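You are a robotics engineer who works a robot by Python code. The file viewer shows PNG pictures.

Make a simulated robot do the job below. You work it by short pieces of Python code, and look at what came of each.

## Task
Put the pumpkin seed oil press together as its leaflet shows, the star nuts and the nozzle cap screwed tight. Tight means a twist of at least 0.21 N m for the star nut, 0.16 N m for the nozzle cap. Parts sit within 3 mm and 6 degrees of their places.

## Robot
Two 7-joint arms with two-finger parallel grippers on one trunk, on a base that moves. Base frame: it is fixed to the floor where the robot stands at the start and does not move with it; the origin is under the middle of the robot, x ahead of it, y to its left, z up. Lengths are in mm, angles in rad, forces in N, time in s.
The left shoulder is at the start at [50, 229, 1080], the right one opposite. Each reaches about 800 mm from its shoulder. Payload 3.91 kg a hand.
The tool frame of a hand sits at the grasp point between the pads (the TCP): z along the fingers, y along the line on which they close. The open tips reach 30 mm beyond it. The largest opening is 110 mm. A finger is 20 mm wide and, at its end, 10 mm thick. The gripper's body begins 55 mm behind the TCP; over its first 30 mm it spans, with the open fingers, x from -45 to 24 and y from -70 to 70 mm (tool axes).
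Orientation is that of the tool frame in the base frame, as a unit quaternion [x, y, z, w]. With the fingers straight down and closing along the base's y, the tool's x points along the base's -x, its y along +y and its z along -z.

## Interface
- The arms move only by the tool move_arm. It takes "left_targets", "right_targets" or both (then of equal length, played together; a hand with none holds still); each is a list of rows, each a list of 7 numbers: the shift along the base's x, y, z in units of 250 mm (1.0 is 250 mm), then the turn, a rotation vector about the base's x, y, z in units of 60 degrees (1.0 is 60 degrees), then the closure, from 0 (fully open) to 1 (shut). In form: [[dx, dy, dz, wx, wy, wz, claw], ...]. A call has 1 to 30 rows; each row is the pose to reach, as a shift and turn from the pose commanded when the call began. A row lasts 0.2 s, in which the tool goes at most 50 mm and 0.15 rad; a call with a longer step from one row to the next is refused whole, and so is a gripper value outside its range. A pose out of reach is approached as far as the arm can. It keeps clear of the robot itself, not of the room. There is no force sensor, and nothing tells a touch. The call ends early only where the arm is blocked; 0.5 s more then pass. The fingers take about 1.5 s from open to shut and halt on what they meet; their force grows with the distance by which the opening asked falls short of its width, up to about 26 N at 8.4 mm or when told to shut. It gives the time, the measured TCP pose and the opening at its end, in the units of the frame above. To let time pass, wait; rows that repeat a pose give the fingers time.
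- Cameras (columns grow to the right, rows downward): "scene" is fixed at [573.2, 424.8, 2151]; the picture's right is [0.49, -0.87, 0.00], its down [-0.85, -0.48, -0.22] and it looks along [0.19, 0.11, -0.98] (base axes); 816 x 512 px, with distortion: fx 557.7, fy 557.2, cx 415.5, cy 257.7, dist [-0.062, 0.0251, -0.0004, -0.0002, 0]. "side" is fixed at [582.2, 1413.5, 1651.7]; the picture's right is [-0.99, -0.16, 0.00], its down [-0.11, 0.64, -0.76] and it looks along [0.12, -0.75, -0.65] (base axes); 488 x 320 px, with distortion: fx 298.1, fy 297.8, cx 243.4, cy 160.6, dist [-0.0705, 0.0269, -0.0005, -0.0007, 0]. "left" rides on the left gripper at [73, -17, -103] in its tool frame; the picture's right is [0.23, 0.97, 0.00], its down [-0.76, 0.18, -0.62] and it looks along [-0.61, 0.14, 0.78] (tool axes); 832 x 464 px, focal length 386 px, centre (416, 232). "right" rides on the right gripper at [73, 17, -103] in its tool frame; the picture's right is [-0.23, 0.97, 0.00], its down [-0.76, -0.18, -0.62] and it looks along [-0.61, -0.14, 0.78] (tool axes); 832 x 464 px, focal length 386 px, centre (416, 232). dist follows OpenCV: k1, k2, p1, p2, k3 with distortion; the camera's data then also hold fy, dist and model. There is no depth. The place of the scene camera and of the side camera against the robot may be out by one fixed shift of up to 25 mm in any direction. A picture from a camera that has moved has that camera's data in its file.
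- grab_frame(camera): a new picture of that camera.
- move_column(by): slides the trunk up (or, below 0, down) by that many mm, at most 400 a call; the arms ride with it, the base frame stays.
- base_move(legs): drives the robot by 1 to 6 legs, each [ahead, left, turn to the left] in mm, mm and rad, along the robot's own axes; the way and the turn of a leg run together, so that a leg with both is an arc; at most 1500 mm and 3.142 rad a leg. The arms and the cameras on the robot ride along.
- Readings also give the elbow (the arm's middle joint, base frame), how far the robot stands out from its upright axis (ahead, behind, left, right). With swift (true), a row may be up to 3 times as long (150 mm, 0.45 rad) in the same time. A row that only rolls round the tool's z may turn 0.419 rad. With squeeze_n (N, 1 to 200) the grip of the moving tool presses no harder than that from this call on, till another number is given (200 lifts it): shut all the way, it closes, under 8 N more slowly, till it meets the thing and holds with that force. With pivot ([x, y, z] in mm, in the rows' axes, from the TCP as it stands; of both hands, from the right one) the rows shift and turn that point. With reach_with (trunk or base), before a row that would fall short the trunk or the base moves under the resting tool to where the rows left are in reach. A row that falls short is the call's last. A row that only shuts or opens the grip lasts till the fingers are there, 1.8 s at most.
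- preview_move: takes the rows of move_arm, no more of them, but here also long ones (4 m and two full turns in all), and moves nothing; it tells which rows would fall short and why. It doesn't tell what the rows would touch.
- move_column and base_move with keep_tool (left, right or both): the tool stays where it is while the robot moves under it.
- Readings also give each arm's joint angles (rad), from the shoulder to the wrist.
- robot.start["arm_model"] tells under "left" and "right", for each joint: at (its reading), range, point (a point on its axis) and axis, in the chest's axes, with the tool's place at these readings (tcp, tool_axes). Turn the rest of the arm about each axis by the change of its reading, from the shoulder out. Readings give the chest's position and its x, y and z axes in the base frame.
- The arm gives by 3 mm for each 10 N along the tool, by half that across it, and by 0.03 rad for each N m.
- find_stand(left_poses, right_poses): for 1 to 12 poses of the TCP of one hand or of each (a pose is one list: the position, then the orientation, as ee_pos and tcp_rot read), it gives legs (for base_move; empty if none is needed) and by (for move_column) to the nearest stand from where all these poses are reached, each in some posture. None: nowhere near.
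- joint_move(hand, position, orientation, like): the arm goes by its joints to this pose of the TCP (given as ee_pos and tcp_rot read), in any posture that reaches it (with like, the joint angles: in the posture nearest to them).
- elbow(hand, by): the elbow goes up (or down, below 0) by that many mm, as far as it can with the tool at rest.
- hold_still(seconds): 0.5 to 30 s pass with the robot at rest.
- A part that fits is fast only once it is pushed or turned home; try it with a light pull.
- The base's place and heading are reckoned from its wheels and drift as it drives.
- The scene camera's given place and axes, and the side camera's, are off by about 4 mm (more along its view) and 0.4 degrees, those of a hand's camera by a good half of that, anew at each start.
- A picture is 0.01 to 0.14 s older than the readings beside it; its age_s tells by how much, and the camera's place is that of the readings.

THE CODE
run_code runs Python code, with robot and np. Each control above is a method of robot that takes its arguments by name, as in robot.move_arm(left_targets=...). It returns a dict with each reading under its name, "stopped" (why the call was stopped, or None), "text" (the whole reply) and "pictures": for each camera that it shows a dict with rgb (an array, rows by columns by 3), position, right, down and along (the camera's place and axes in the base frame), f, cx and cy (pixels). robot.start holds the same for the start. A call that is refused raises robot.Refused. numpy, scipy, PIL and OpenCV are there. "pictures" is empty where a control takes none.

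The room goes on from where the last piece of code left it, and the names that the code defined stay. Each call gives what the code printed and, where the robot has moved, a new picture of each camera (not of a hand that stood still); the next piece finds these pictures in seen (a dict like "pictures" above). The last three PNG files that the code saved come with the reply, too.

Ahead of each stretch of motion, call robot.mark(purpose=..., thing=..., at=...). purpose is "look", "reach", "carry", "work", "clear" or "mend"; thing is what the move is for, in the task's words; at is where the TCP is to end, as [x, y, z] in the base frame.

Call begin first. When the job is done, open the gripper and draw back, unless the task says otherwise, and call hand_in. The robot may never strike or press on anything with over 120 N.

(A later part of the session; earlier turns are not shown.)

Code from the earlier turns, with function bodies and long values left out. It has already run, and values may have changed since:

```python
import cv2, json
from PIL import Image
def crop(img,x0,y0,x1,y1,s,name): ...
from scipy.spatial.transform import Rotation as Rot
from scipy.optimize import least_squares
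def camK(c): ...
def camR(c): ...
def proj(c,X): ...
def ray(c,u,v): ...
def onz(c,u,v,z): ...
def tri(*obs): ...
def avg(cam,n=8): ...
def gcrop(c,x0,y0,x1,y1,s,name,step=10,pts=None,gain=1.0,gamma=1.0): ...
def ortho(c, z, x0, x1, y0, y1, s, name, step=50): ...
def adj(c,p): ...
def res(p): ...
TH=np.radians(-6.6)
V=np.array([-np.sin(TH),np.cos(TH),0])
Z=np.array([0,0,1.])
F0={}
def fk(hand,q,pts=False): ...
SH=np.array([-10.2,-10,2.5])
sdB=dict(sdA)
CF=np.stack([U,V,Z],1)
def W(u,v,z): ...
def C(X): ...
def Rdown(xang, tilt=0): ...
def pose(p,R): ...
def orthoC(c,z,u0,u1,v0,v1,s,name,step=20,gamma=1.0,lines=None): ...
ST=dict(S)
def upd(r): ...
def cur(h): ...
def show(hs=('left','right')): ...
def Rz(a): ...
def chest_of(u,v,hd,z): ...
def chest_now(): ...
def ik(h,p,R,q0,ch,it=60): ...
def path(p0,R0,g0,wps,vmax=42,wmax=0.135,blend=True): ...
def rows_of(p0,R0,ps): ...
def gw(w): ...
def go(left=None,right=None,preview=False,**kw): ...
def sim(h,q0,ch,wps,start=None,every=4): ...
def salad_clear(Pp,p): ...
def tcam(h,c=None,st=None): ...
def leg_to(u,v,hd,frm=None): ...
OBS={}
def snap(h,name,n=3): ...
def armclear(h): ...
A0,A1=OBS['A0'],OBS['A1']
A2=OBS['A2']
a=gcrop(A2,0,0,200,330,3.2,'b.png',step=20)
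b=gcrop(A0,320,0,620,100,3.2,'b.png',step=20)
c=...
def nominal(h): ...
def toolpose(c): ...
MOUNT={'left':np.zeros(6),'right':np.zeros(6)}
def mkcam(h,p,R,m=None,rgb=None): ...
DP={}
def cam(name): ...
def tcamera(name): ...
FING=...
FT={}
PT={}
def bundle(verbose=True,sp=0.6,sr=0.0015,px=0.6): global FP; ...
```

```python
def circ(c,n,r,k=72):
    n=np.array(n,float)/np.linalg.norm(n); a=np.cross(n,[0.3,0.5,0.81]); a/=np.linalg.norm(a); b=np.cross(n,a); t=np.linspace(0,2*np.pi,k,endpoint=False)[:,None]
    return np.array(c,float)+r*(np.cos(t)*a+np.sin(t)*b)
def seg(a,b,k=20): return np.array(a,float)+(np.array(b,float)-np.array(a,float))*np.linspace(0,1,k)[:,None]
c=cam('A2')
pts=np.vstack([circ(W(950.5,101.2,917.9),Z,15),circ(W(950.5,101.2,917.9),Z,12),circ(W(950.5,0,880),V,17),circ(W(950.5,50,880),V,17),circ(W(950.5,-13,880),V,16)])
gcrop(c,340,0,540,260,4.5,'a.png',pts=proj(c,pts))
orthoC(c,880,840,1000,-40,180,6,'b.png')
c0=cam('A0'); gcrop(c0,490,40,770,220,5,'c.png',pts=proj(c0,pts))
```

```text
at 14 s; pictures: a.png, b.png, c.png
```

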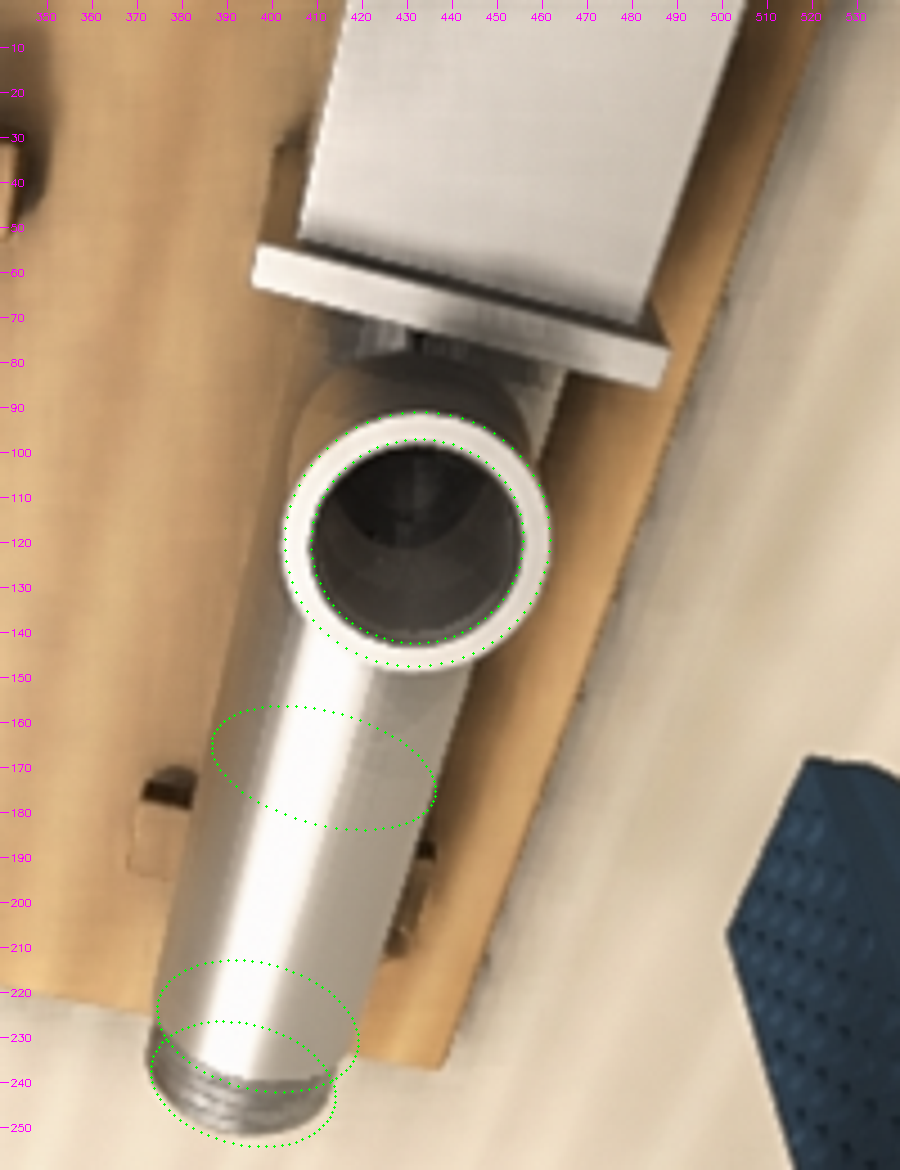

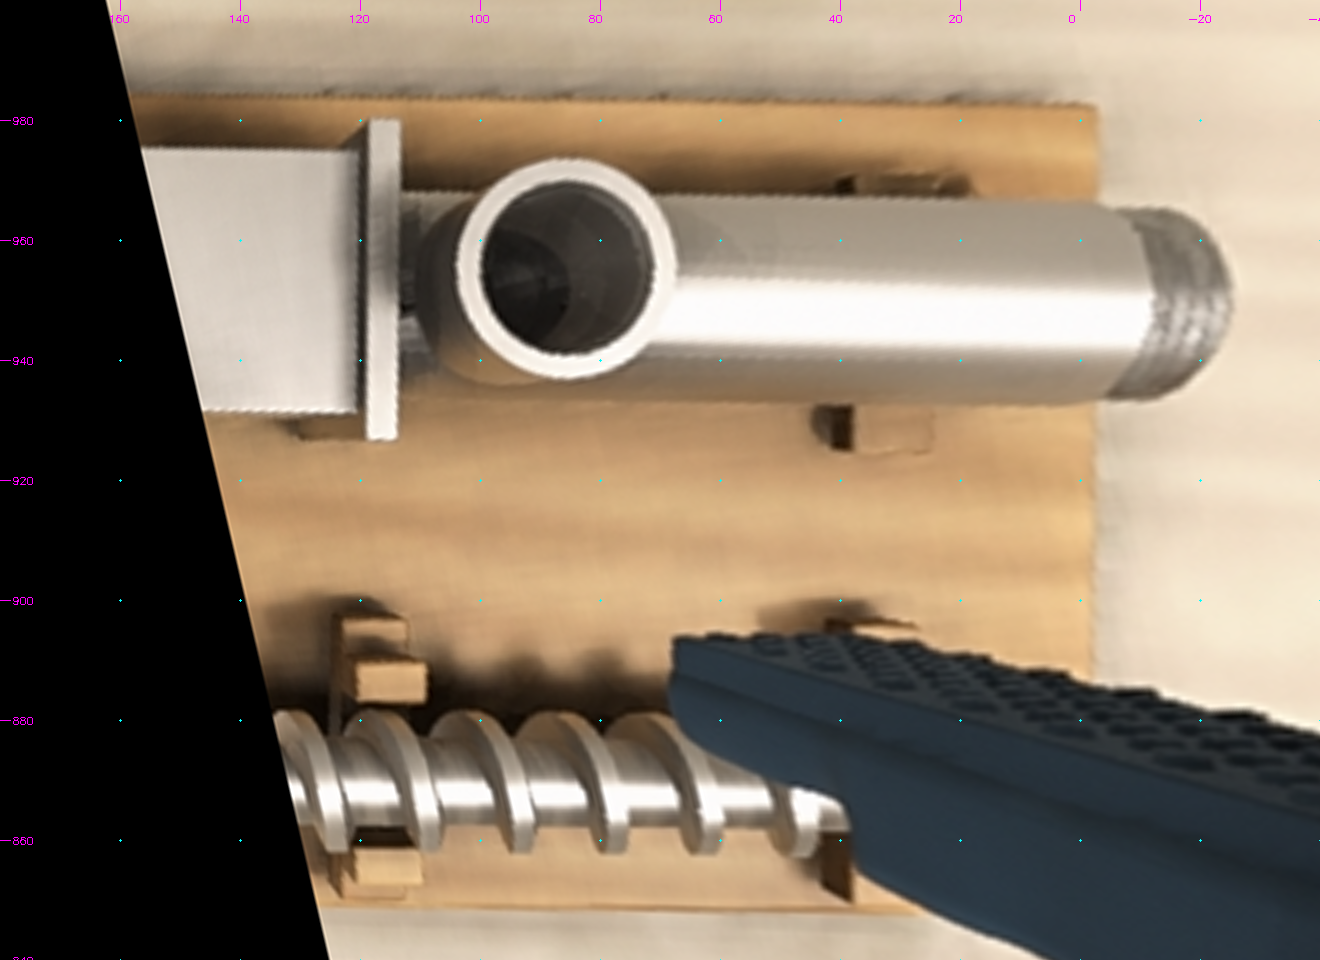

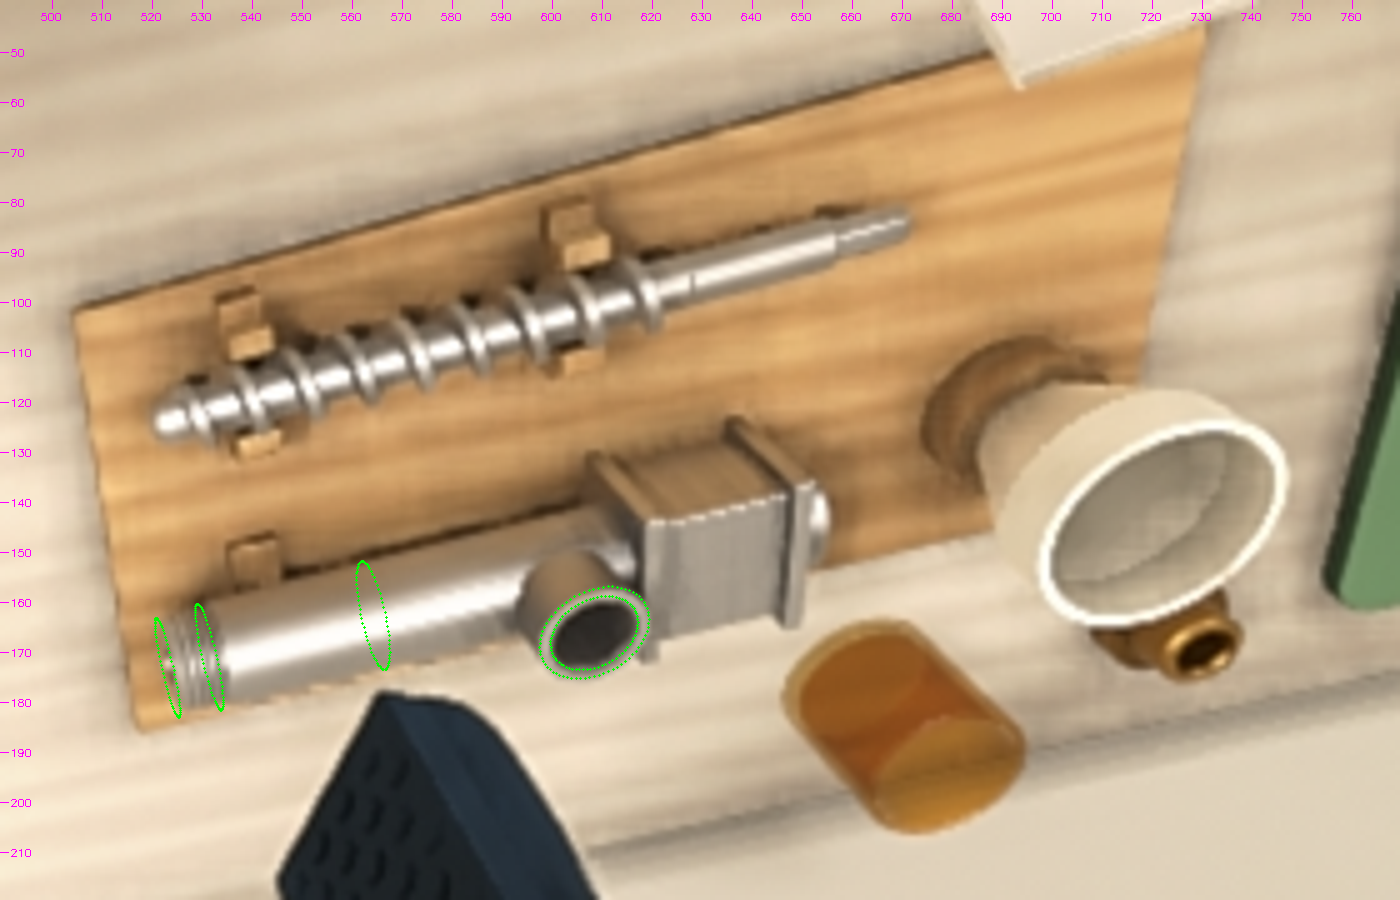

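```python
EST={}
def cur_raw(h): return np.array(ST[h+'_ee_pos'],float), Rot.from_quat(ST[h+'_tcp_rot']).as_matrix()
def cur(h):
    if h in EST and EST[h][0]==ST['time_s']: return EST[h][1]
    return cur_raw(h)
def snap(h,name,n=3):
    fs=[robot.grab_frame(camera=h) for i in range(n)]
    c=dict(fs[-1]['pictures'][h]); c['rgb']=np.clip(np.mean([f['pictures'][h]['rgb'].astype(float) for f in fs],0)+.5,0,255).astype(np.uint8)
    if h in('left','right'):
        c['ee']=cur_raw(h); c['q']=ST[h+'_joint angles']; c['w']=ST[h+'_width']; c['hand']=h; c['chest']=chest_now()
        EST[h]=(ST['time_s'],toolpose(c))
    OBS[name]=c; return c
def tp(name):
    p,R=toolpose(OBS[name]); d=DP.get(name,np.zeros(6)); return p+d[:3],Rot.from_rotvec(d[3:]).as_matrix()@R
def sh(name):
    p,R=tp(name); Rc=CF.T@R; print(name,'fused',C(p),'x',np.round(Rc[:,0],4).tolist(),'z',np.round(Rc[:,2],4).tolist(),'w',OBS[name]['w'])
EST['left']=(ST['time_s'],tp('A2'))
Rb=Rdown(89.4)
go(left=[(W(950.5,97,945),Rb,gw(56),30),(W(950.5,97,896),Rb,gw(56),20)]); show(['left']); snap('left','A3'); sh('A3'); print(armclear('left'))
c=cam('A3'); gcrop(c,200,0,640,330,3,'a.png',pts=proj(c,pts))
```

```text
left uvz [948.54  96.97 895.6 ] x [0.012, 1.0, -0.003] z [0.003, -0.003, -1.0] w 55.4 q [1.335, 0.899, -1.892, 0.948, -1.386, 1.072, 2.115] elb [ 712.98  217.89 1225.3 ]
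base [267.96 -47.72] -30.07 chest z 1278.2 out [578.0, 295.0, 553.0, 448.0] t 16.1
A3 fused [948.99  96.6  895.16] x [0.0106, 0.9999, -0.0025] z [0.003, -0.0025, -1.0] w 55.4
(87, array([ 0.03,  0.34, -1.  ]))
at 16 s; pictures: scene, left, side, a.png
```

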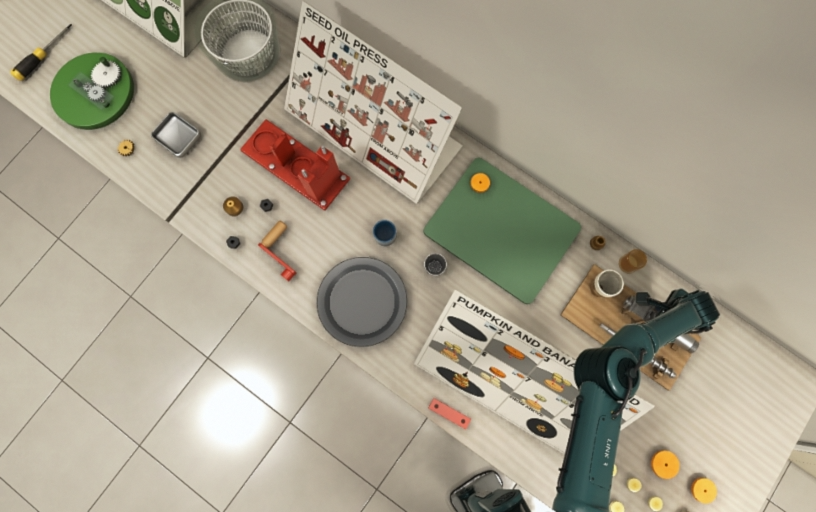

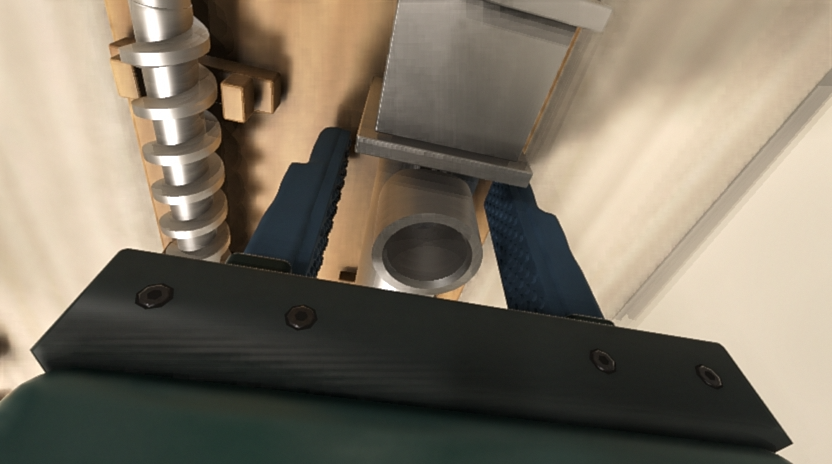

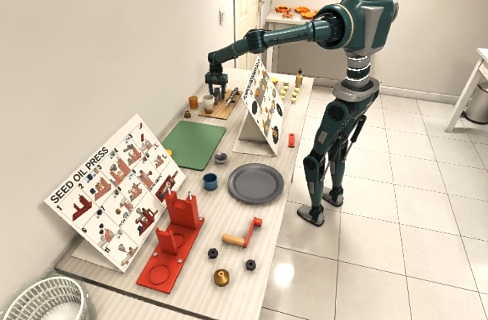

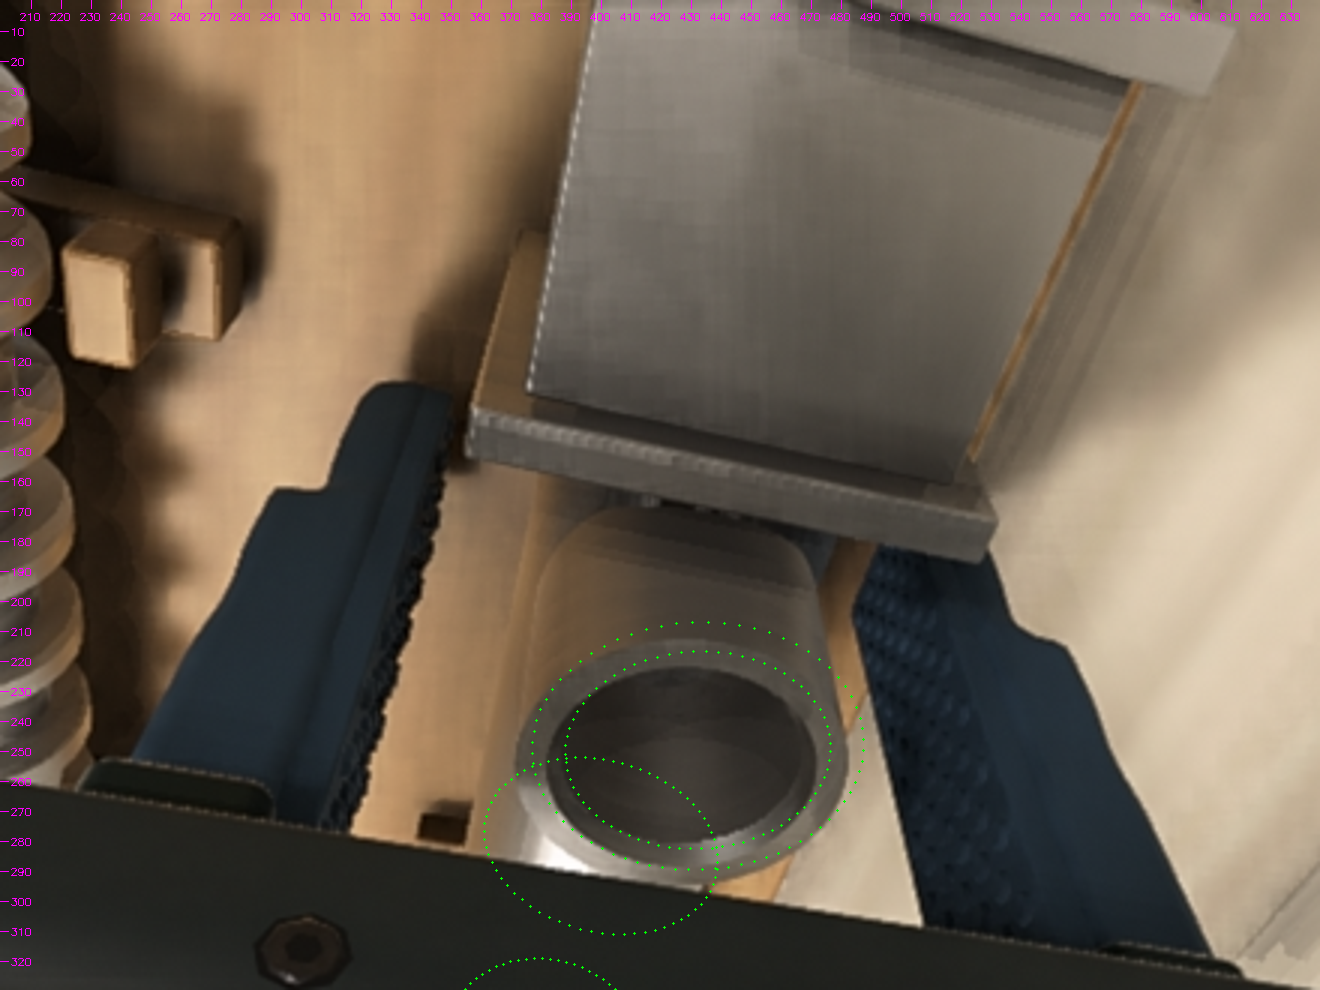

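```python
go(left=[(None,None,1)]); show(['left']); snap('left','A4')
robot.mark(purpose='carry',thing='barrel',at=[float(x) for x in W(950,90,1000)])
p,R=cur('left')
go(left=[(p+Z*20,None,1,10),(p+Z*105-V*8,None,1,30)]); show(['left']); snap('left','A5')
a=gcrop(OBS['A4'],330,0,630,310,2.3,'a.png',gamma=0.7); b=gcrop(OBS['A5'],330,0,630,310,2.3,'a.png',gamma=0.7); Image.fromarray(np.hstack([a,b])).save('a.png')
```

```text
left uvz [948.74  96.99 895.6 ] x [0.012, 1.0, -0.004] z [0.004, -0.004, -1.0] w 33.7 q [1.335, 0.899, -1.892, 0.948, -1.386, 1.072, 2.115] elb [ 712.98  217.89 1225.3 ]
base [267.96 -47.72] -30.07 chest z 1278.2 out [578.0, 295.0, 553.0, 448.0] t 17.0
left uvz [950.88  90.69 998.5 ] x [0.009, 1.0, 0.002] z [0.004, 0.002, -1.0] w 33.7 q [1.564, 1.005, -1.873, 1.141, -1.445, 1.286, 2.21] elb [ 705.31  246.8  1269.3 ]
base [267.96 -47.72] -30.07 chest z 1278.0 out [583.0, 295.0, 547.0, 448.0] t 19.1
at 19 s; pictures: scene, left, side, a.png
```

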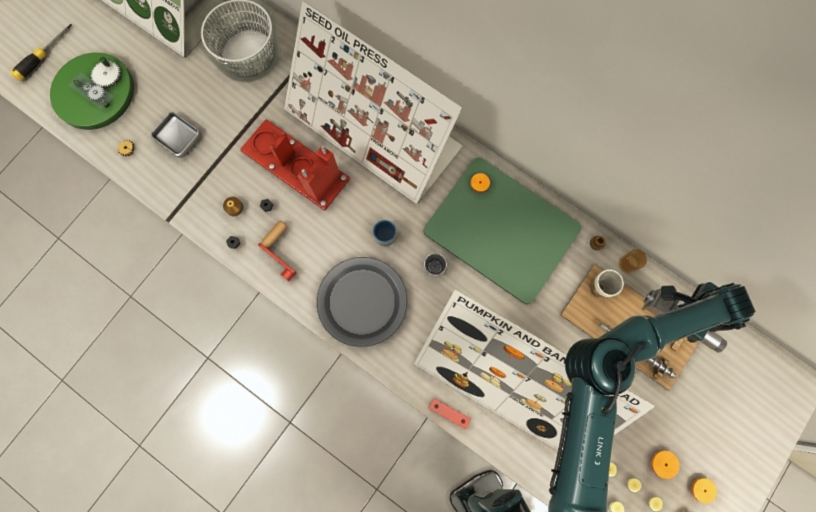

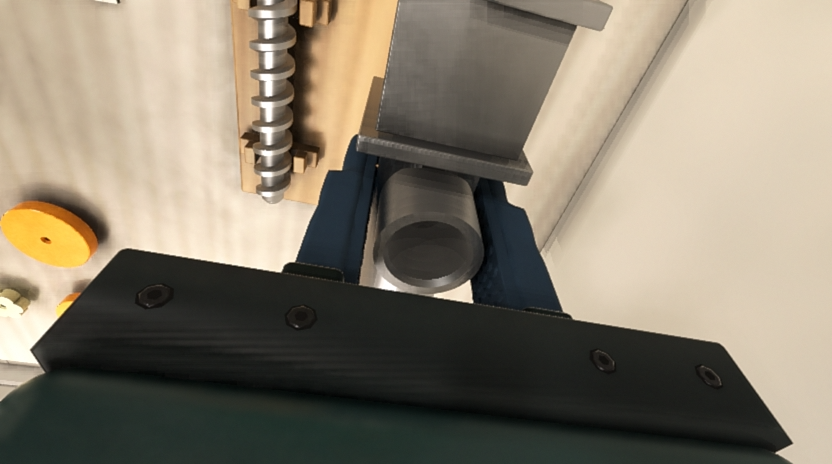

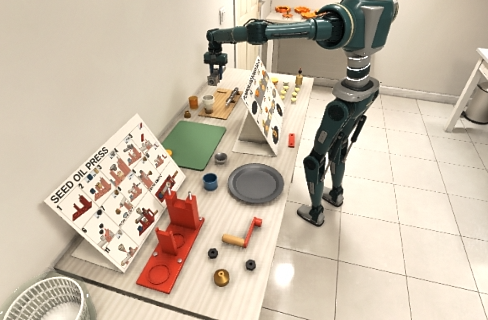

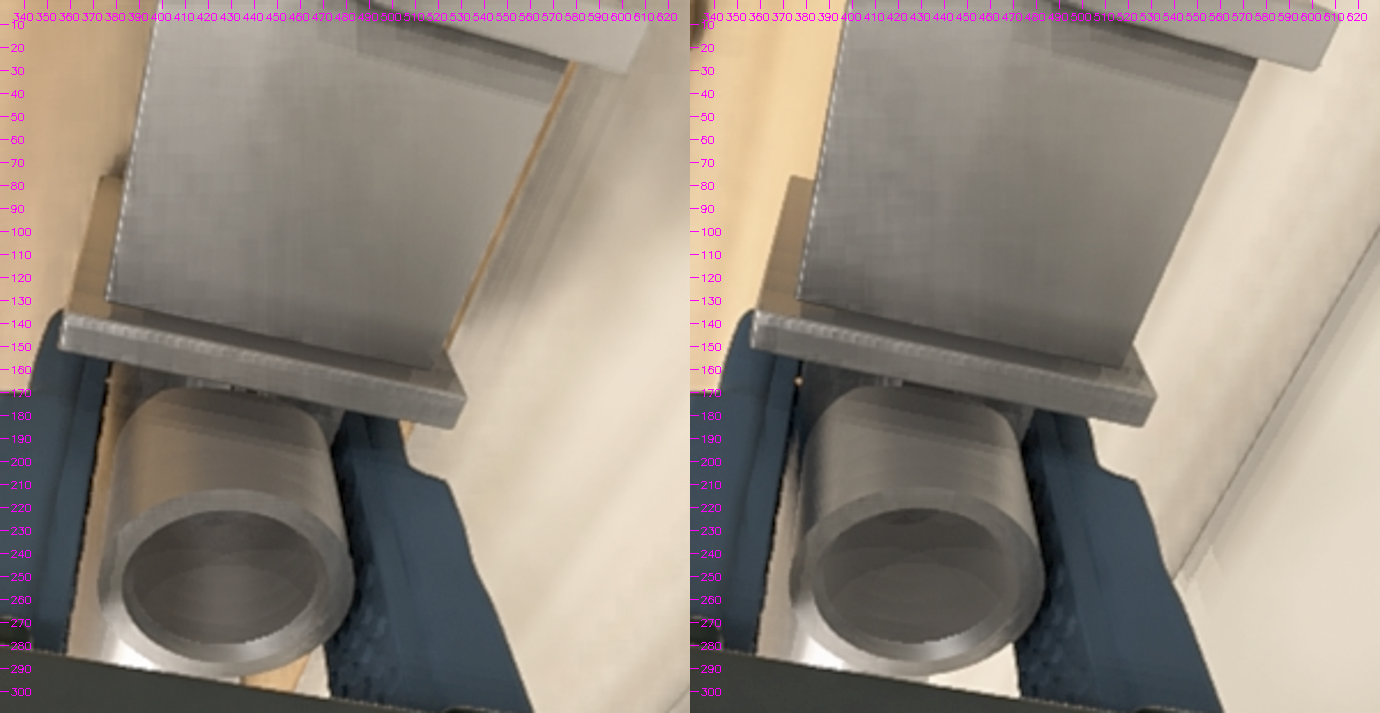

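```python
def RB(x,y,z):
    b=ST['robot x, y, heading']; return np.array([b[0],b[1],0])+Rz(b[2])@np.array([x,y,z],float)
robot.mark(purpose='carry',thing='barrel',at=[float(x) for x in RB(400,320,1250)])
wp=[(W(900,70,1200),Rdown(370),1),(RB(400,320,1250),Rdown(240),1)]
q=sim('left',ST['left_joint angles'],chest_now(),wp)
go(left=wp); show()
chB=chest_of(310,250,38,1278)
q=sim('right',ST['right_joint angles'],chB,[(W(900,230,1200),Rdown(180),0),(W(1020,210,1030),Rdown(180,5),0),(W(1041,210,909),None,0)],every=2)
```

```text
0 [ 946.   86. 1017.] [ 1.6   1.03 -1.87  1.19 -1.45  1.33  2.11] 0.0 0.0 elb [ 704.  252. 1277.] wr [ 945.   86. 1207.] salad 148
4 [ 927.   80. 1090.] [ 1.75  1.09 -1.83  1.32 -1.47  1.49  1.68] 0.0 0.0 elb [ 695.  270. 1301.] wr [ 927.   80. 1280.] salad 179
8 [ 909.   73. 1163.] [ 1.88  1.1  -1.77  1.39 -1.45  1.67  1.24] 0.0 0.0 elb [ 689.  276. 1322.] wr [ 909.   73. 1354.] salad 191
12 [ 885.   65. 1206.] [ 1.95  1.11 -1.73  1.46 -1.42  1.77  0.79] 0.0 0.0 elb [ 684.  280. 1333.] wr [ 885.   65. 1396.] salad 185
16 [ 856.   55. 1218.] [ 1.97  1.14 -1.7   1.59 -1.4   1.81  0.36] 0.0 0.0 elb [ 679.  287. 1333.] wr [ 856.   55. 1408.] salad 169
20 [ 826.   46. 1229.] [ 1.99  1.15 -1.66  1.69 -1.36  1.84 -0.07] 0.0 0.0 elb [ 676.  292. 1335.] wr [ 826.   46. 1419.] salad 158
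24 [ 797.   36. 1241.] [ 2.    1.16 -1.61  1.79 -1.32  1.88 -0.5 ] 0.0 0.0 elb [ 674.  294. 1337.] wr [ 797.   36. 1431.] salad 154
27 [ 774.   29. 1250.] [ 2.01  1.15 -1.58  1.85 -1.28  1.9  -0.82] 0.0 0.0 elb [ 674.  293. 1339.] wr [ 775.   29. 1440.] salad 156
left uvz [ 772.79   26.4  1251.6 ] x [-0.492, -0.87, -0.004] z [0.002, 0.004, -1.0] w 33.7 q [2.039, 1.141, -1.604, 1.854, -1.269, 1.892, -0.803] elb [ 672.35  290.6  1344.3 ]
right uvz [ 539.04 -364.26 1346.8 ] x [-0.864, 0.504, 0.002] z [-0.002, 0.0, -1.0] w 109.9 q [2.032, 0.572, -1.319, 1.653, -1.1, 2.007, -1.902] elb [ 322.27 -525.84 1401.7 ]
base [267.96 -47.72] -30.07 chest z 1276.1 out [457.0, 295.0, 566.0, 447.0] t 25.8
0 [ 731.  366. 1327.] [ 2.    0.68 -1.34  1.71 -1.14  1.99 -1.88] 0.0 0.0 elb [ 781.   99. 1387.] wr [ 731.  366. 1517.] salad 210
2 [ 787.  321. 1285.] [ 1.92  0.88 -1.39  1.76 -1.24  1.96 -1.89] 0.0 0.0 elb [ 786.   45. 1355.] wr [ 787.  320. 1475.] salad 184
4 [ 844.  275. 1242.] [ 1.85  1.04 -1.44  1.74 -1.36  1.91 -1.92] 0.0 0.0 elb [ 780.    0. 1329.] wr [ 844.  275. 1432.] salad 182
6 [ 900.  230. 1200.] [ 1.78  1.15 -1.49  1.65 -1.46  1.83 -1.96] 0.0 0.0 elb [ 771.  -29. 1310.] wr [ 900.  230. 1390.] salad 202
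8 [ 948.  222. 1132.] [ 1.66  1.14 -1.55  1.52 -1.57  1.65 -2.1 ] 0.0 0.0 elb [ 774.  -26. 1291.] wr [ 941.  222. 1322.] salad 192
10 [ 996.  214. 1064.] [ 1.54  1.09 -1.6   1.32 -1.63  1.47 -2.24] 0.0 0.0 elb [ 781.   -8. 1272.] wr [ 983.  214. 1254.] salad 174
12 [1027.  210.  990.] [ 1.4   0.99 -1.63  1.1  -1.63  1.29 -2.35] 0.0 0.0 elb [ 788.   19. 1245.] wr [1010.  210. 1179.] salad 146
14 [1041.  210.  909.] [ 1.25  0.84 -1.64  0.83 -1.58  1.13 -2.47] 0.0 0.0 elb [ 790.   57. 1207.] wr [1024.  210. 1098.] salad 106
at 26 s; pictures: scene, left, side
```

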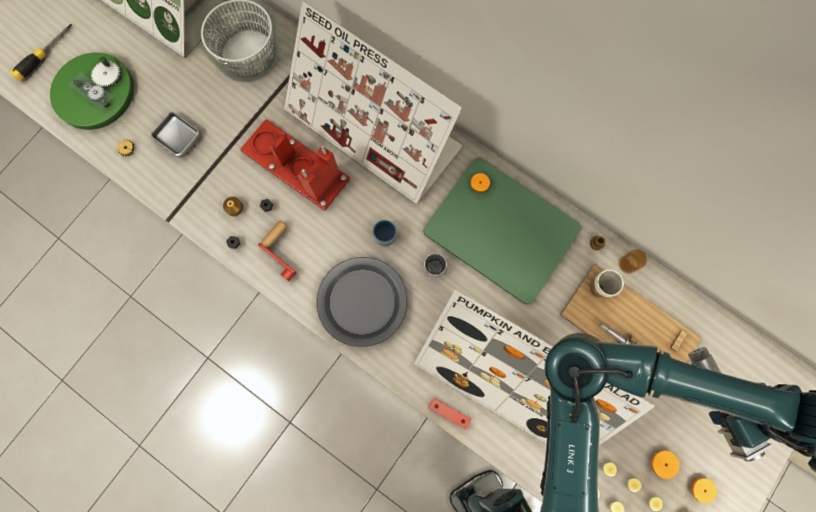

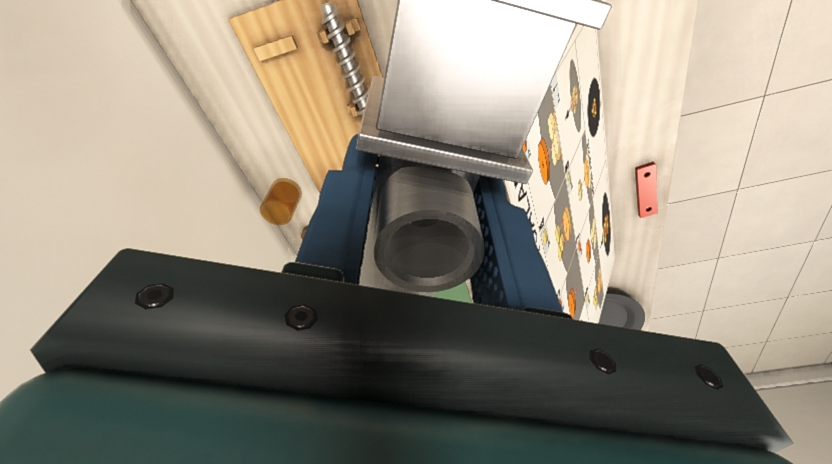

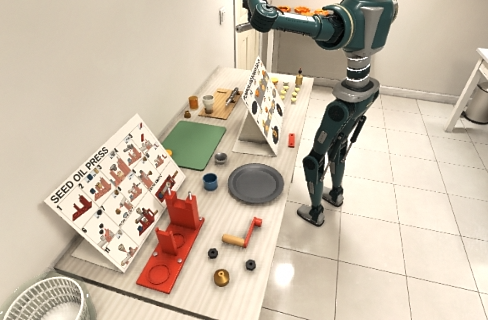

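```python
snap('left','A6')
s2=avg('side',3); s2={**sdB,'rgb':s2['rgb']}
b=ST['robot x, y, heading']
pts=[RB(x,100,z)-W(13,-16,0) for x in(-200,-100,0,100,200) for z in range(0,1201,100)]
gcrop(s2,270,0,420,240,5,'a.png',pts=proj(s2,pts))
for p in[(0,100,0),(0,100,500),(0,100,800),(100,100,800)]: print(p,proj(s2,RB(*p)-W(13,-16,0)))
```

```text
(0, 100, 0) [[312.62 216.88]]
(0, 100, 500) [[325.38 163.34]]
(0, 100, 800) [[335.29 120.56]]
(100, 100, 800) [[319.59 113.31]]
at 26 s; pictures: a.png
```

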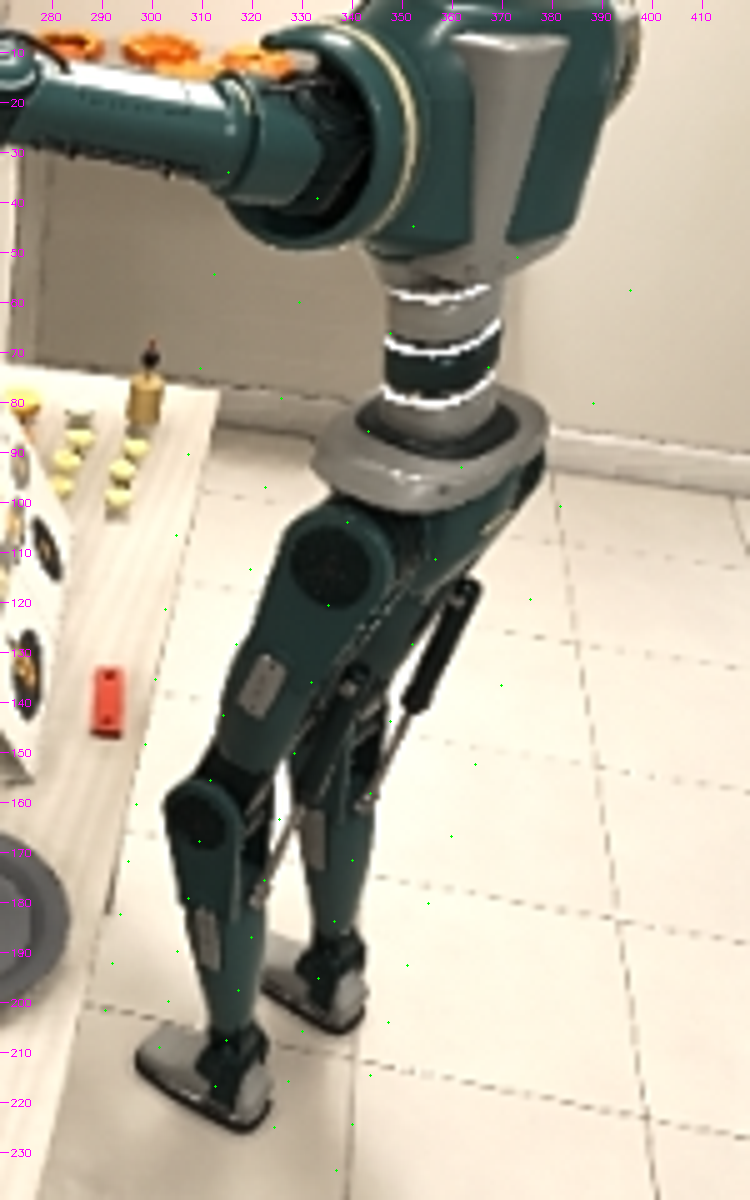

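```python
def f(x):
    a=proj(sdB,np.array([x[0]-1.6,x[1]+1.2,x[2]]))[0]-np.array([420.8,158.3])
    b=proj(sdB,RB(x[0],x[1],x[3])-W(13,-16,0))[0]-np.array([335.5,113])
    return np.r_[a,b]
print(least_squares(f,[-50,150,700,880]).x)
for y in (120,150,180):
    def g(x): return proj(sdB,RB(x[0],y,x[1])-W(13,-16,0))[0]-np.array([335.5,113])
    def g2(x): return proj(sdB,np.array([x[0],y,x[1]]))[0]-np.array([420.8,158.3])
    def g3(x): return proj(sdB,RB(x[0],y,x[1])-W(13,-16,0))[0]-np.array([309.5,163])
    print(y,least_squares(g,[-50,880]).x,least_squares(g2,[-50,700]).x,'knee',least_squares(g3,[50,480]).x)
c=cam('A6')
for p in [(682,114),(661,268)]: print(C(onz(c,*p,850)))
```

```text
[-67.58 254.45 786.34 941.68]
120 [ -1.5  855.52] [-145.09  683.67] knee [ 93.75 456.34]
150 [-16.25 874.75] [-128.3   706.37] knee [ 76.72 485.15]
180 [-30.99 893.97] [-111.51  729.08] knee [ 59.69 513.97]
[471.9  249.51 850.  ]
[470.4  549.48 850.  ]
at 26 s; pictures: none, as the robot has not moved
```

```python
robot.mark(purpose='reach',thing='oil glass',at=[float(x) for x in W(1041,210,909)])
upd(robot.base_move(legs=[leg_to(287,270,38)])); show(); snap('right','B0')
q=sim('right',ST['right_joint angles'],chest_now(),[(W(900,230,1180),Rdown(180),0),(W(1020,210,1030),Rdown(180,5),0),(W(1041,210,909),None,0)],every=3)
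```

```text
STOPPED: stopped in leg 1: the robot was blocked (the scanner: something stands in the base's way); the commanded pose is now the measured one
left uvz [ 663.35  520.69 1251.6 ] x [0.17, -0.985, -0.007] z [-0.002, 0.007, -1.0] w 33.7 q [2.037, 1.141, -1.604, 1.854, -1.269, 1.892, -0.812] elb [ 418.35  661.47 1342.7 ]
right uvz [ 735.04   71.66 1346.3 ] x [-0.986, -0.166, 0.004] z [-0.004, -0.001, -1.0] w 109.9 q [2.032, 0.572, -1.319, 1.653, -1.1, 2.007, -1.902] elb [ 675.9  -189.87 1401.7 ]
base [326.02 134.36] 9.81 chest z 1276.5 out [457.0, 295.0, 566.0, 447.0] t 32.5
0 [ 759.   95. 1323.] [ 1.98  0.51 -1.36  1.59 -1.17  1.96 -1.92] 0.0 0.0 elb [ 685. -171. 1393.] wr [ 759.   95. 1513.] salad 206
3 [ 829.  163. 1252.] [ 1.86  0.3  -1.47  1.29 -1.35  1.82 -2.  ] 0.0 0.0 elb [ 709. -102. 1364.] wr [ 829.  162. 1441.] salad 171
6 [ 900.  230. 1180.] [ 1.74 -0.05 -1.56  0.7  -1.46  1.7  -2.22] 0.0 0.0 elb [ 706.    4. 1329.] wr [ 900.  230. 1370.] salad 195
9 [ 972.  218. 1090.] [ 1.64 -0.26 -2.26  0.19 -0.89  1.45 -2.57] 10.9 0.023 elb [ 687.   62. 1283.] wr [ 949.  211. 1279.] salad 164
12 [1027.  210.  990.] [ 1.49 -0.26 -2.57  0.19 -0.69  1.18 -2.61] 47.6 0.094 elb [ 687.   58. 1237.] wr [ 948.  198. 1185.] salad 108
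14 [1041.  210.  909.] [ 1.41 -0.26 -2.57  0.19 -0.73  1.18 -2.61] 92.1 0.055 elb [ 683.   57. 1213.] wr [ 939.  197. 1139.] salad 79
at 32 s; pictures: scene, right, left, side
```

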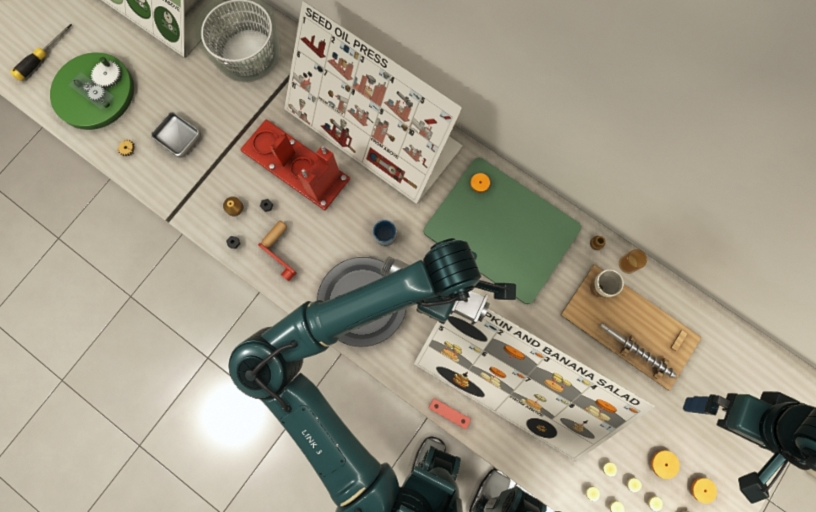

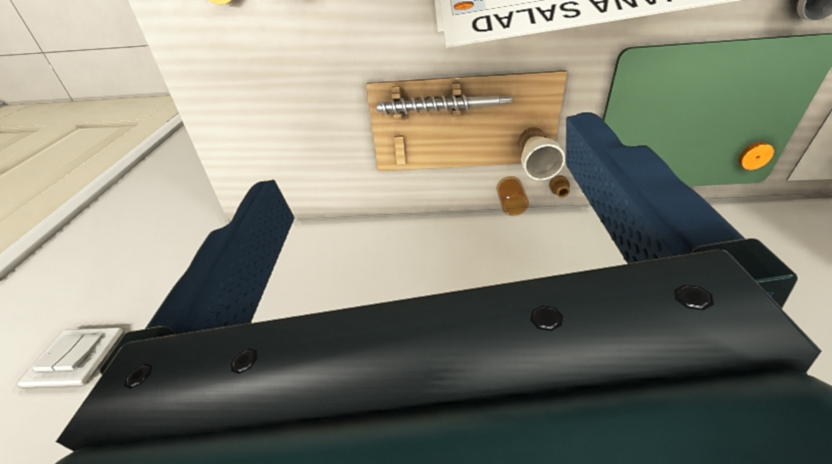

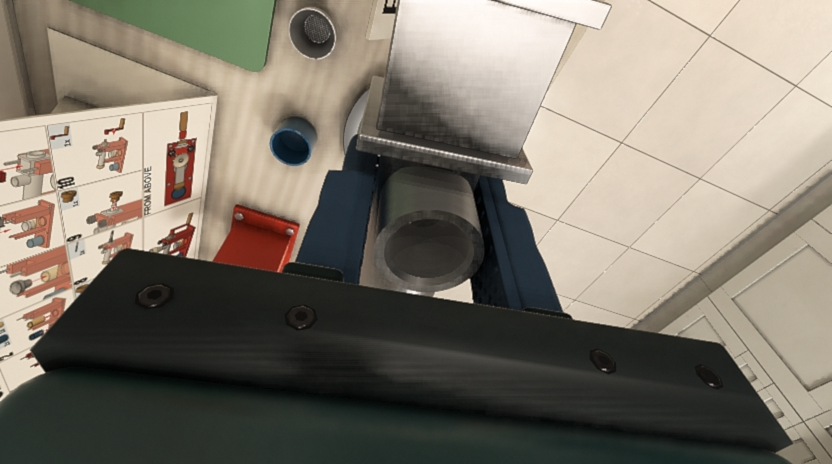

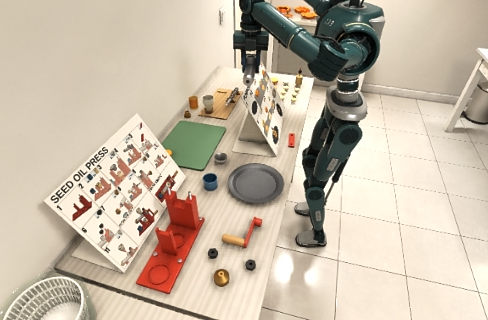

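```python
c=snap('left','L0',6)
def leafview(c,name,s=4.0,reg=(0,420,0,300),off=np.zeros(3)):
    tl,tr,br,bl=[F0[k]+SH+off for k in('lf_tl','lf_tr','lf_br','lf_bl')]
    ex=(tr-tl+br-bl); ex/=np.linalg.norm(ex); ey=(bl-tl+br-tr); ey-=ex*(ex@ey); ey/=np.linalg.norm(ey)
    a,b=np.meshgrid(np.arange(reg[0],reg[1],1/s),np.arange(reg[2],reg[3],1/s))
    X=tl+a.reshape(-1,1)*ex+b.reshape(-1,1)*ey
    uv=proj(c,X); uv[((X-c['position'])@c['along'])<1]=-10; uv=uv.reshape(*a.shape,2).astype(np.float32)
    Image.fromarray(cv2.remap(c['rgb'],uv[...,0],uv[...,1],cv2.INTER_LANCZOS4)).save(name)
leafview(cam('L0'),'a.png',4.5,(120,440,60,320))
```

```text
at 32 s; pictures: a.png
```

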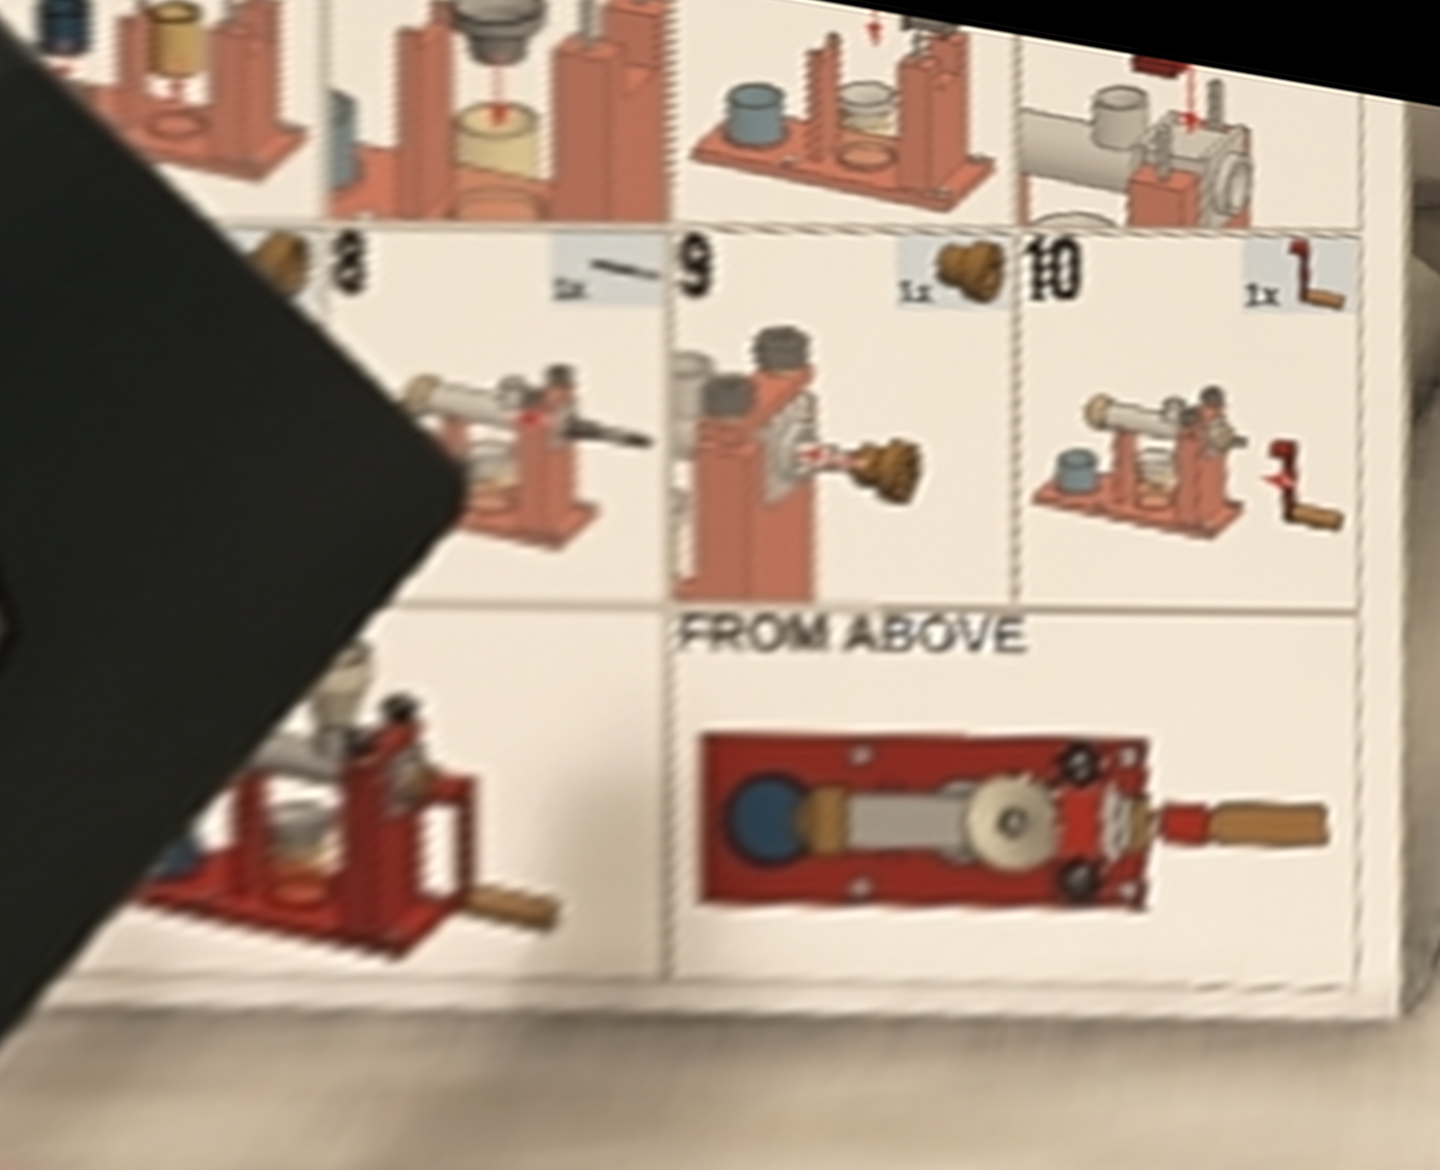

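```python
l1=leg_to(246,215,18); t=W(246,215,0); l2=leg_to(243,295,45,frm=[t[0],t[1],TH+np.radians(18)])
upd(robot.base_move(legs=[l1,l2])); show(); snap('right','B0'); snap('left','B0l')
q=sim('right',ST['right_joint angles'],chest_now(),[(W(880,260,1190),Rdown(180),0),(W(1015,210,1020),Rdown(180,12),0),(W(1041,210,909),None,0)],every=3)
```

```text
left uvz [ 298.3   811.56 1249.8 ] x [0.706, -0.708, -0.005] z [-0.006, 0.002, -1.0] w 33.7 q [2.037, 1.141, -1.604, 1.854, -1.269, 1.892, -0.812] elb [  16.88  782.43 1343.2 ]
right uvz [ 614.82  482.46 1346.7 ] x [-0.71, -0.704, 0.003] z [-0.001, -0.003, -1.0] w 109.9 q [2.032, 0.572, -1.319, 1.655, -1.1, 2.007, -1.902] elb [ 714.07  233.72 1401.7 ]
base [242.39 301.16] 44.76 chest z 1276.3 out [457.0, 295.0, 566.0, 447.0] t 35.7
0 [ 641.  461. 1331.] [ 2.01  0.68 -1.33  1.71 -1.12  2.   -1.89] 0.0 0.0 elb [ 725.  205. 1388.] wr [ 641.  461. 1521.] salad 217
3 [ 720.  394. 1284.] [ 1.93  0.98 -1.38  1.8  -1.24  1.99 -1.91] 0.0 0.0 elb [ 735.  122. 1347.] wr [ 720.  394. 1474.] salad 165
6 [ 800.  327. 1237.] [ 1.85  1.21 -1.44  1.75 -1.39  1.94 -2.01] 0.0 0.0 elb [ 724.   58. 1315.] wr [ 800.  327. 1427.] salad 151
9 [ 880.  260. 1190.] [ 1.78  1.33 -1.49  1.55 -1.52  1.85 -2.13] 0.0 0.0 elb [ 710.   26. 1297.] wr [ 880.  260. 1380.] salad 183
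12 [ 948.  235. 1105.] [ 1.62  1.33 -1.58  1.39 -1.64  1.54 -2.31] 0.0 0.0 elb [ 711.   26. 1281.] wr [ 928.  235. 1294.] salad 170
15 [1015.  210. 1020.] [ 1.45  1.23 -1.65  1.08 -1.64  1.22 -2.48] 0.0 0.0 elb [ 724.   54. 1260.] wr [ 976.  210. 1206.] salad 139
18 [1041.  210.  909.] [ 1.2   0.97 -1.65  0.61 -1.46  0.99 -2.71] 0.0 0.0 elb [ 736.  123. 1205.] wr [1002.  210. 1095.] salad 84
at 36 s; pictures: scene, right, left, side
```

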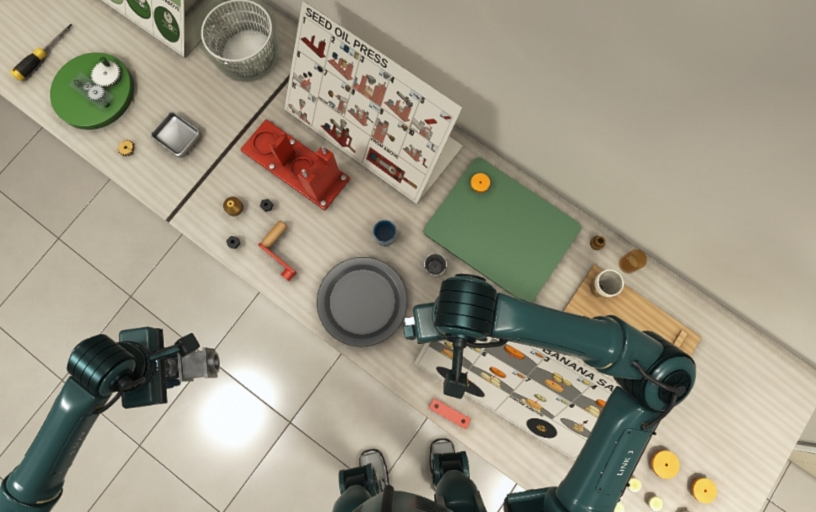

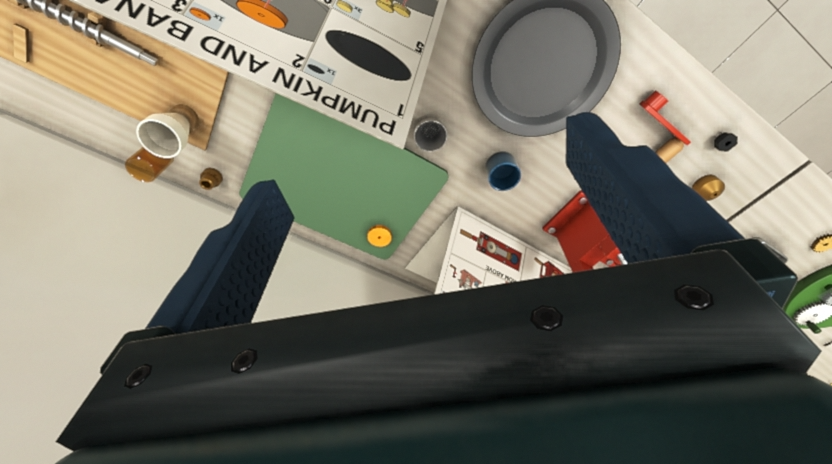

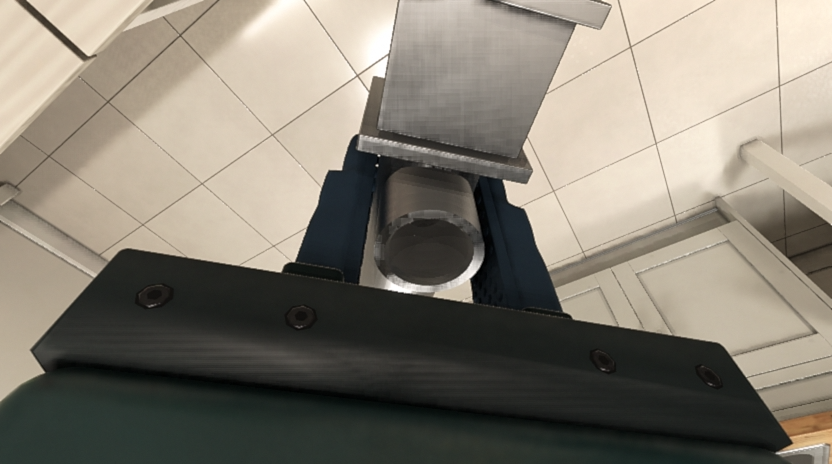

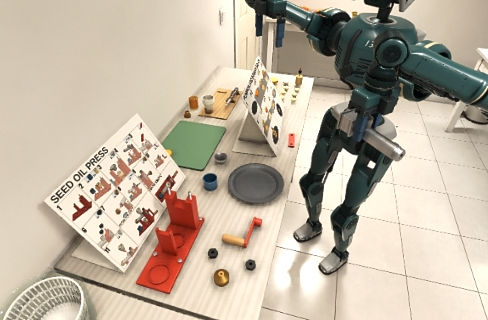

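```python
go(right=[(W(820,300,1235),Rdown(190,3),gw(95)),(W(925,240,1130),Rdown(180,8),gw(80))]); show(['right']); snap('right','B1'); print(armclear('right'))
B0,B1=OBS['B0'],OBS['B1']
gcrop(B0,0,0,420,260,3.4,'a.png',step=20)
```

```text
right uvz [ 923.09  239.48 1130.1 ] x [-0.99, -0.001, -0.142] z [0.142, 0.002, -0.99] w 79.9 q [1.911, 1.382, -1.843, 1.539, -1.621, 1.55, -2.213] elb [ 703.58   11.14 1297.8 ]
base [242.38 301.26] 44.76 chest z 1276.1 out [494.0, 295.0, 566.0, 582.0] t 38.6
(187, array([-0.55, -0.72, -0.8 ]))
at 39 s; pictures: scene, right, side, a.png
```

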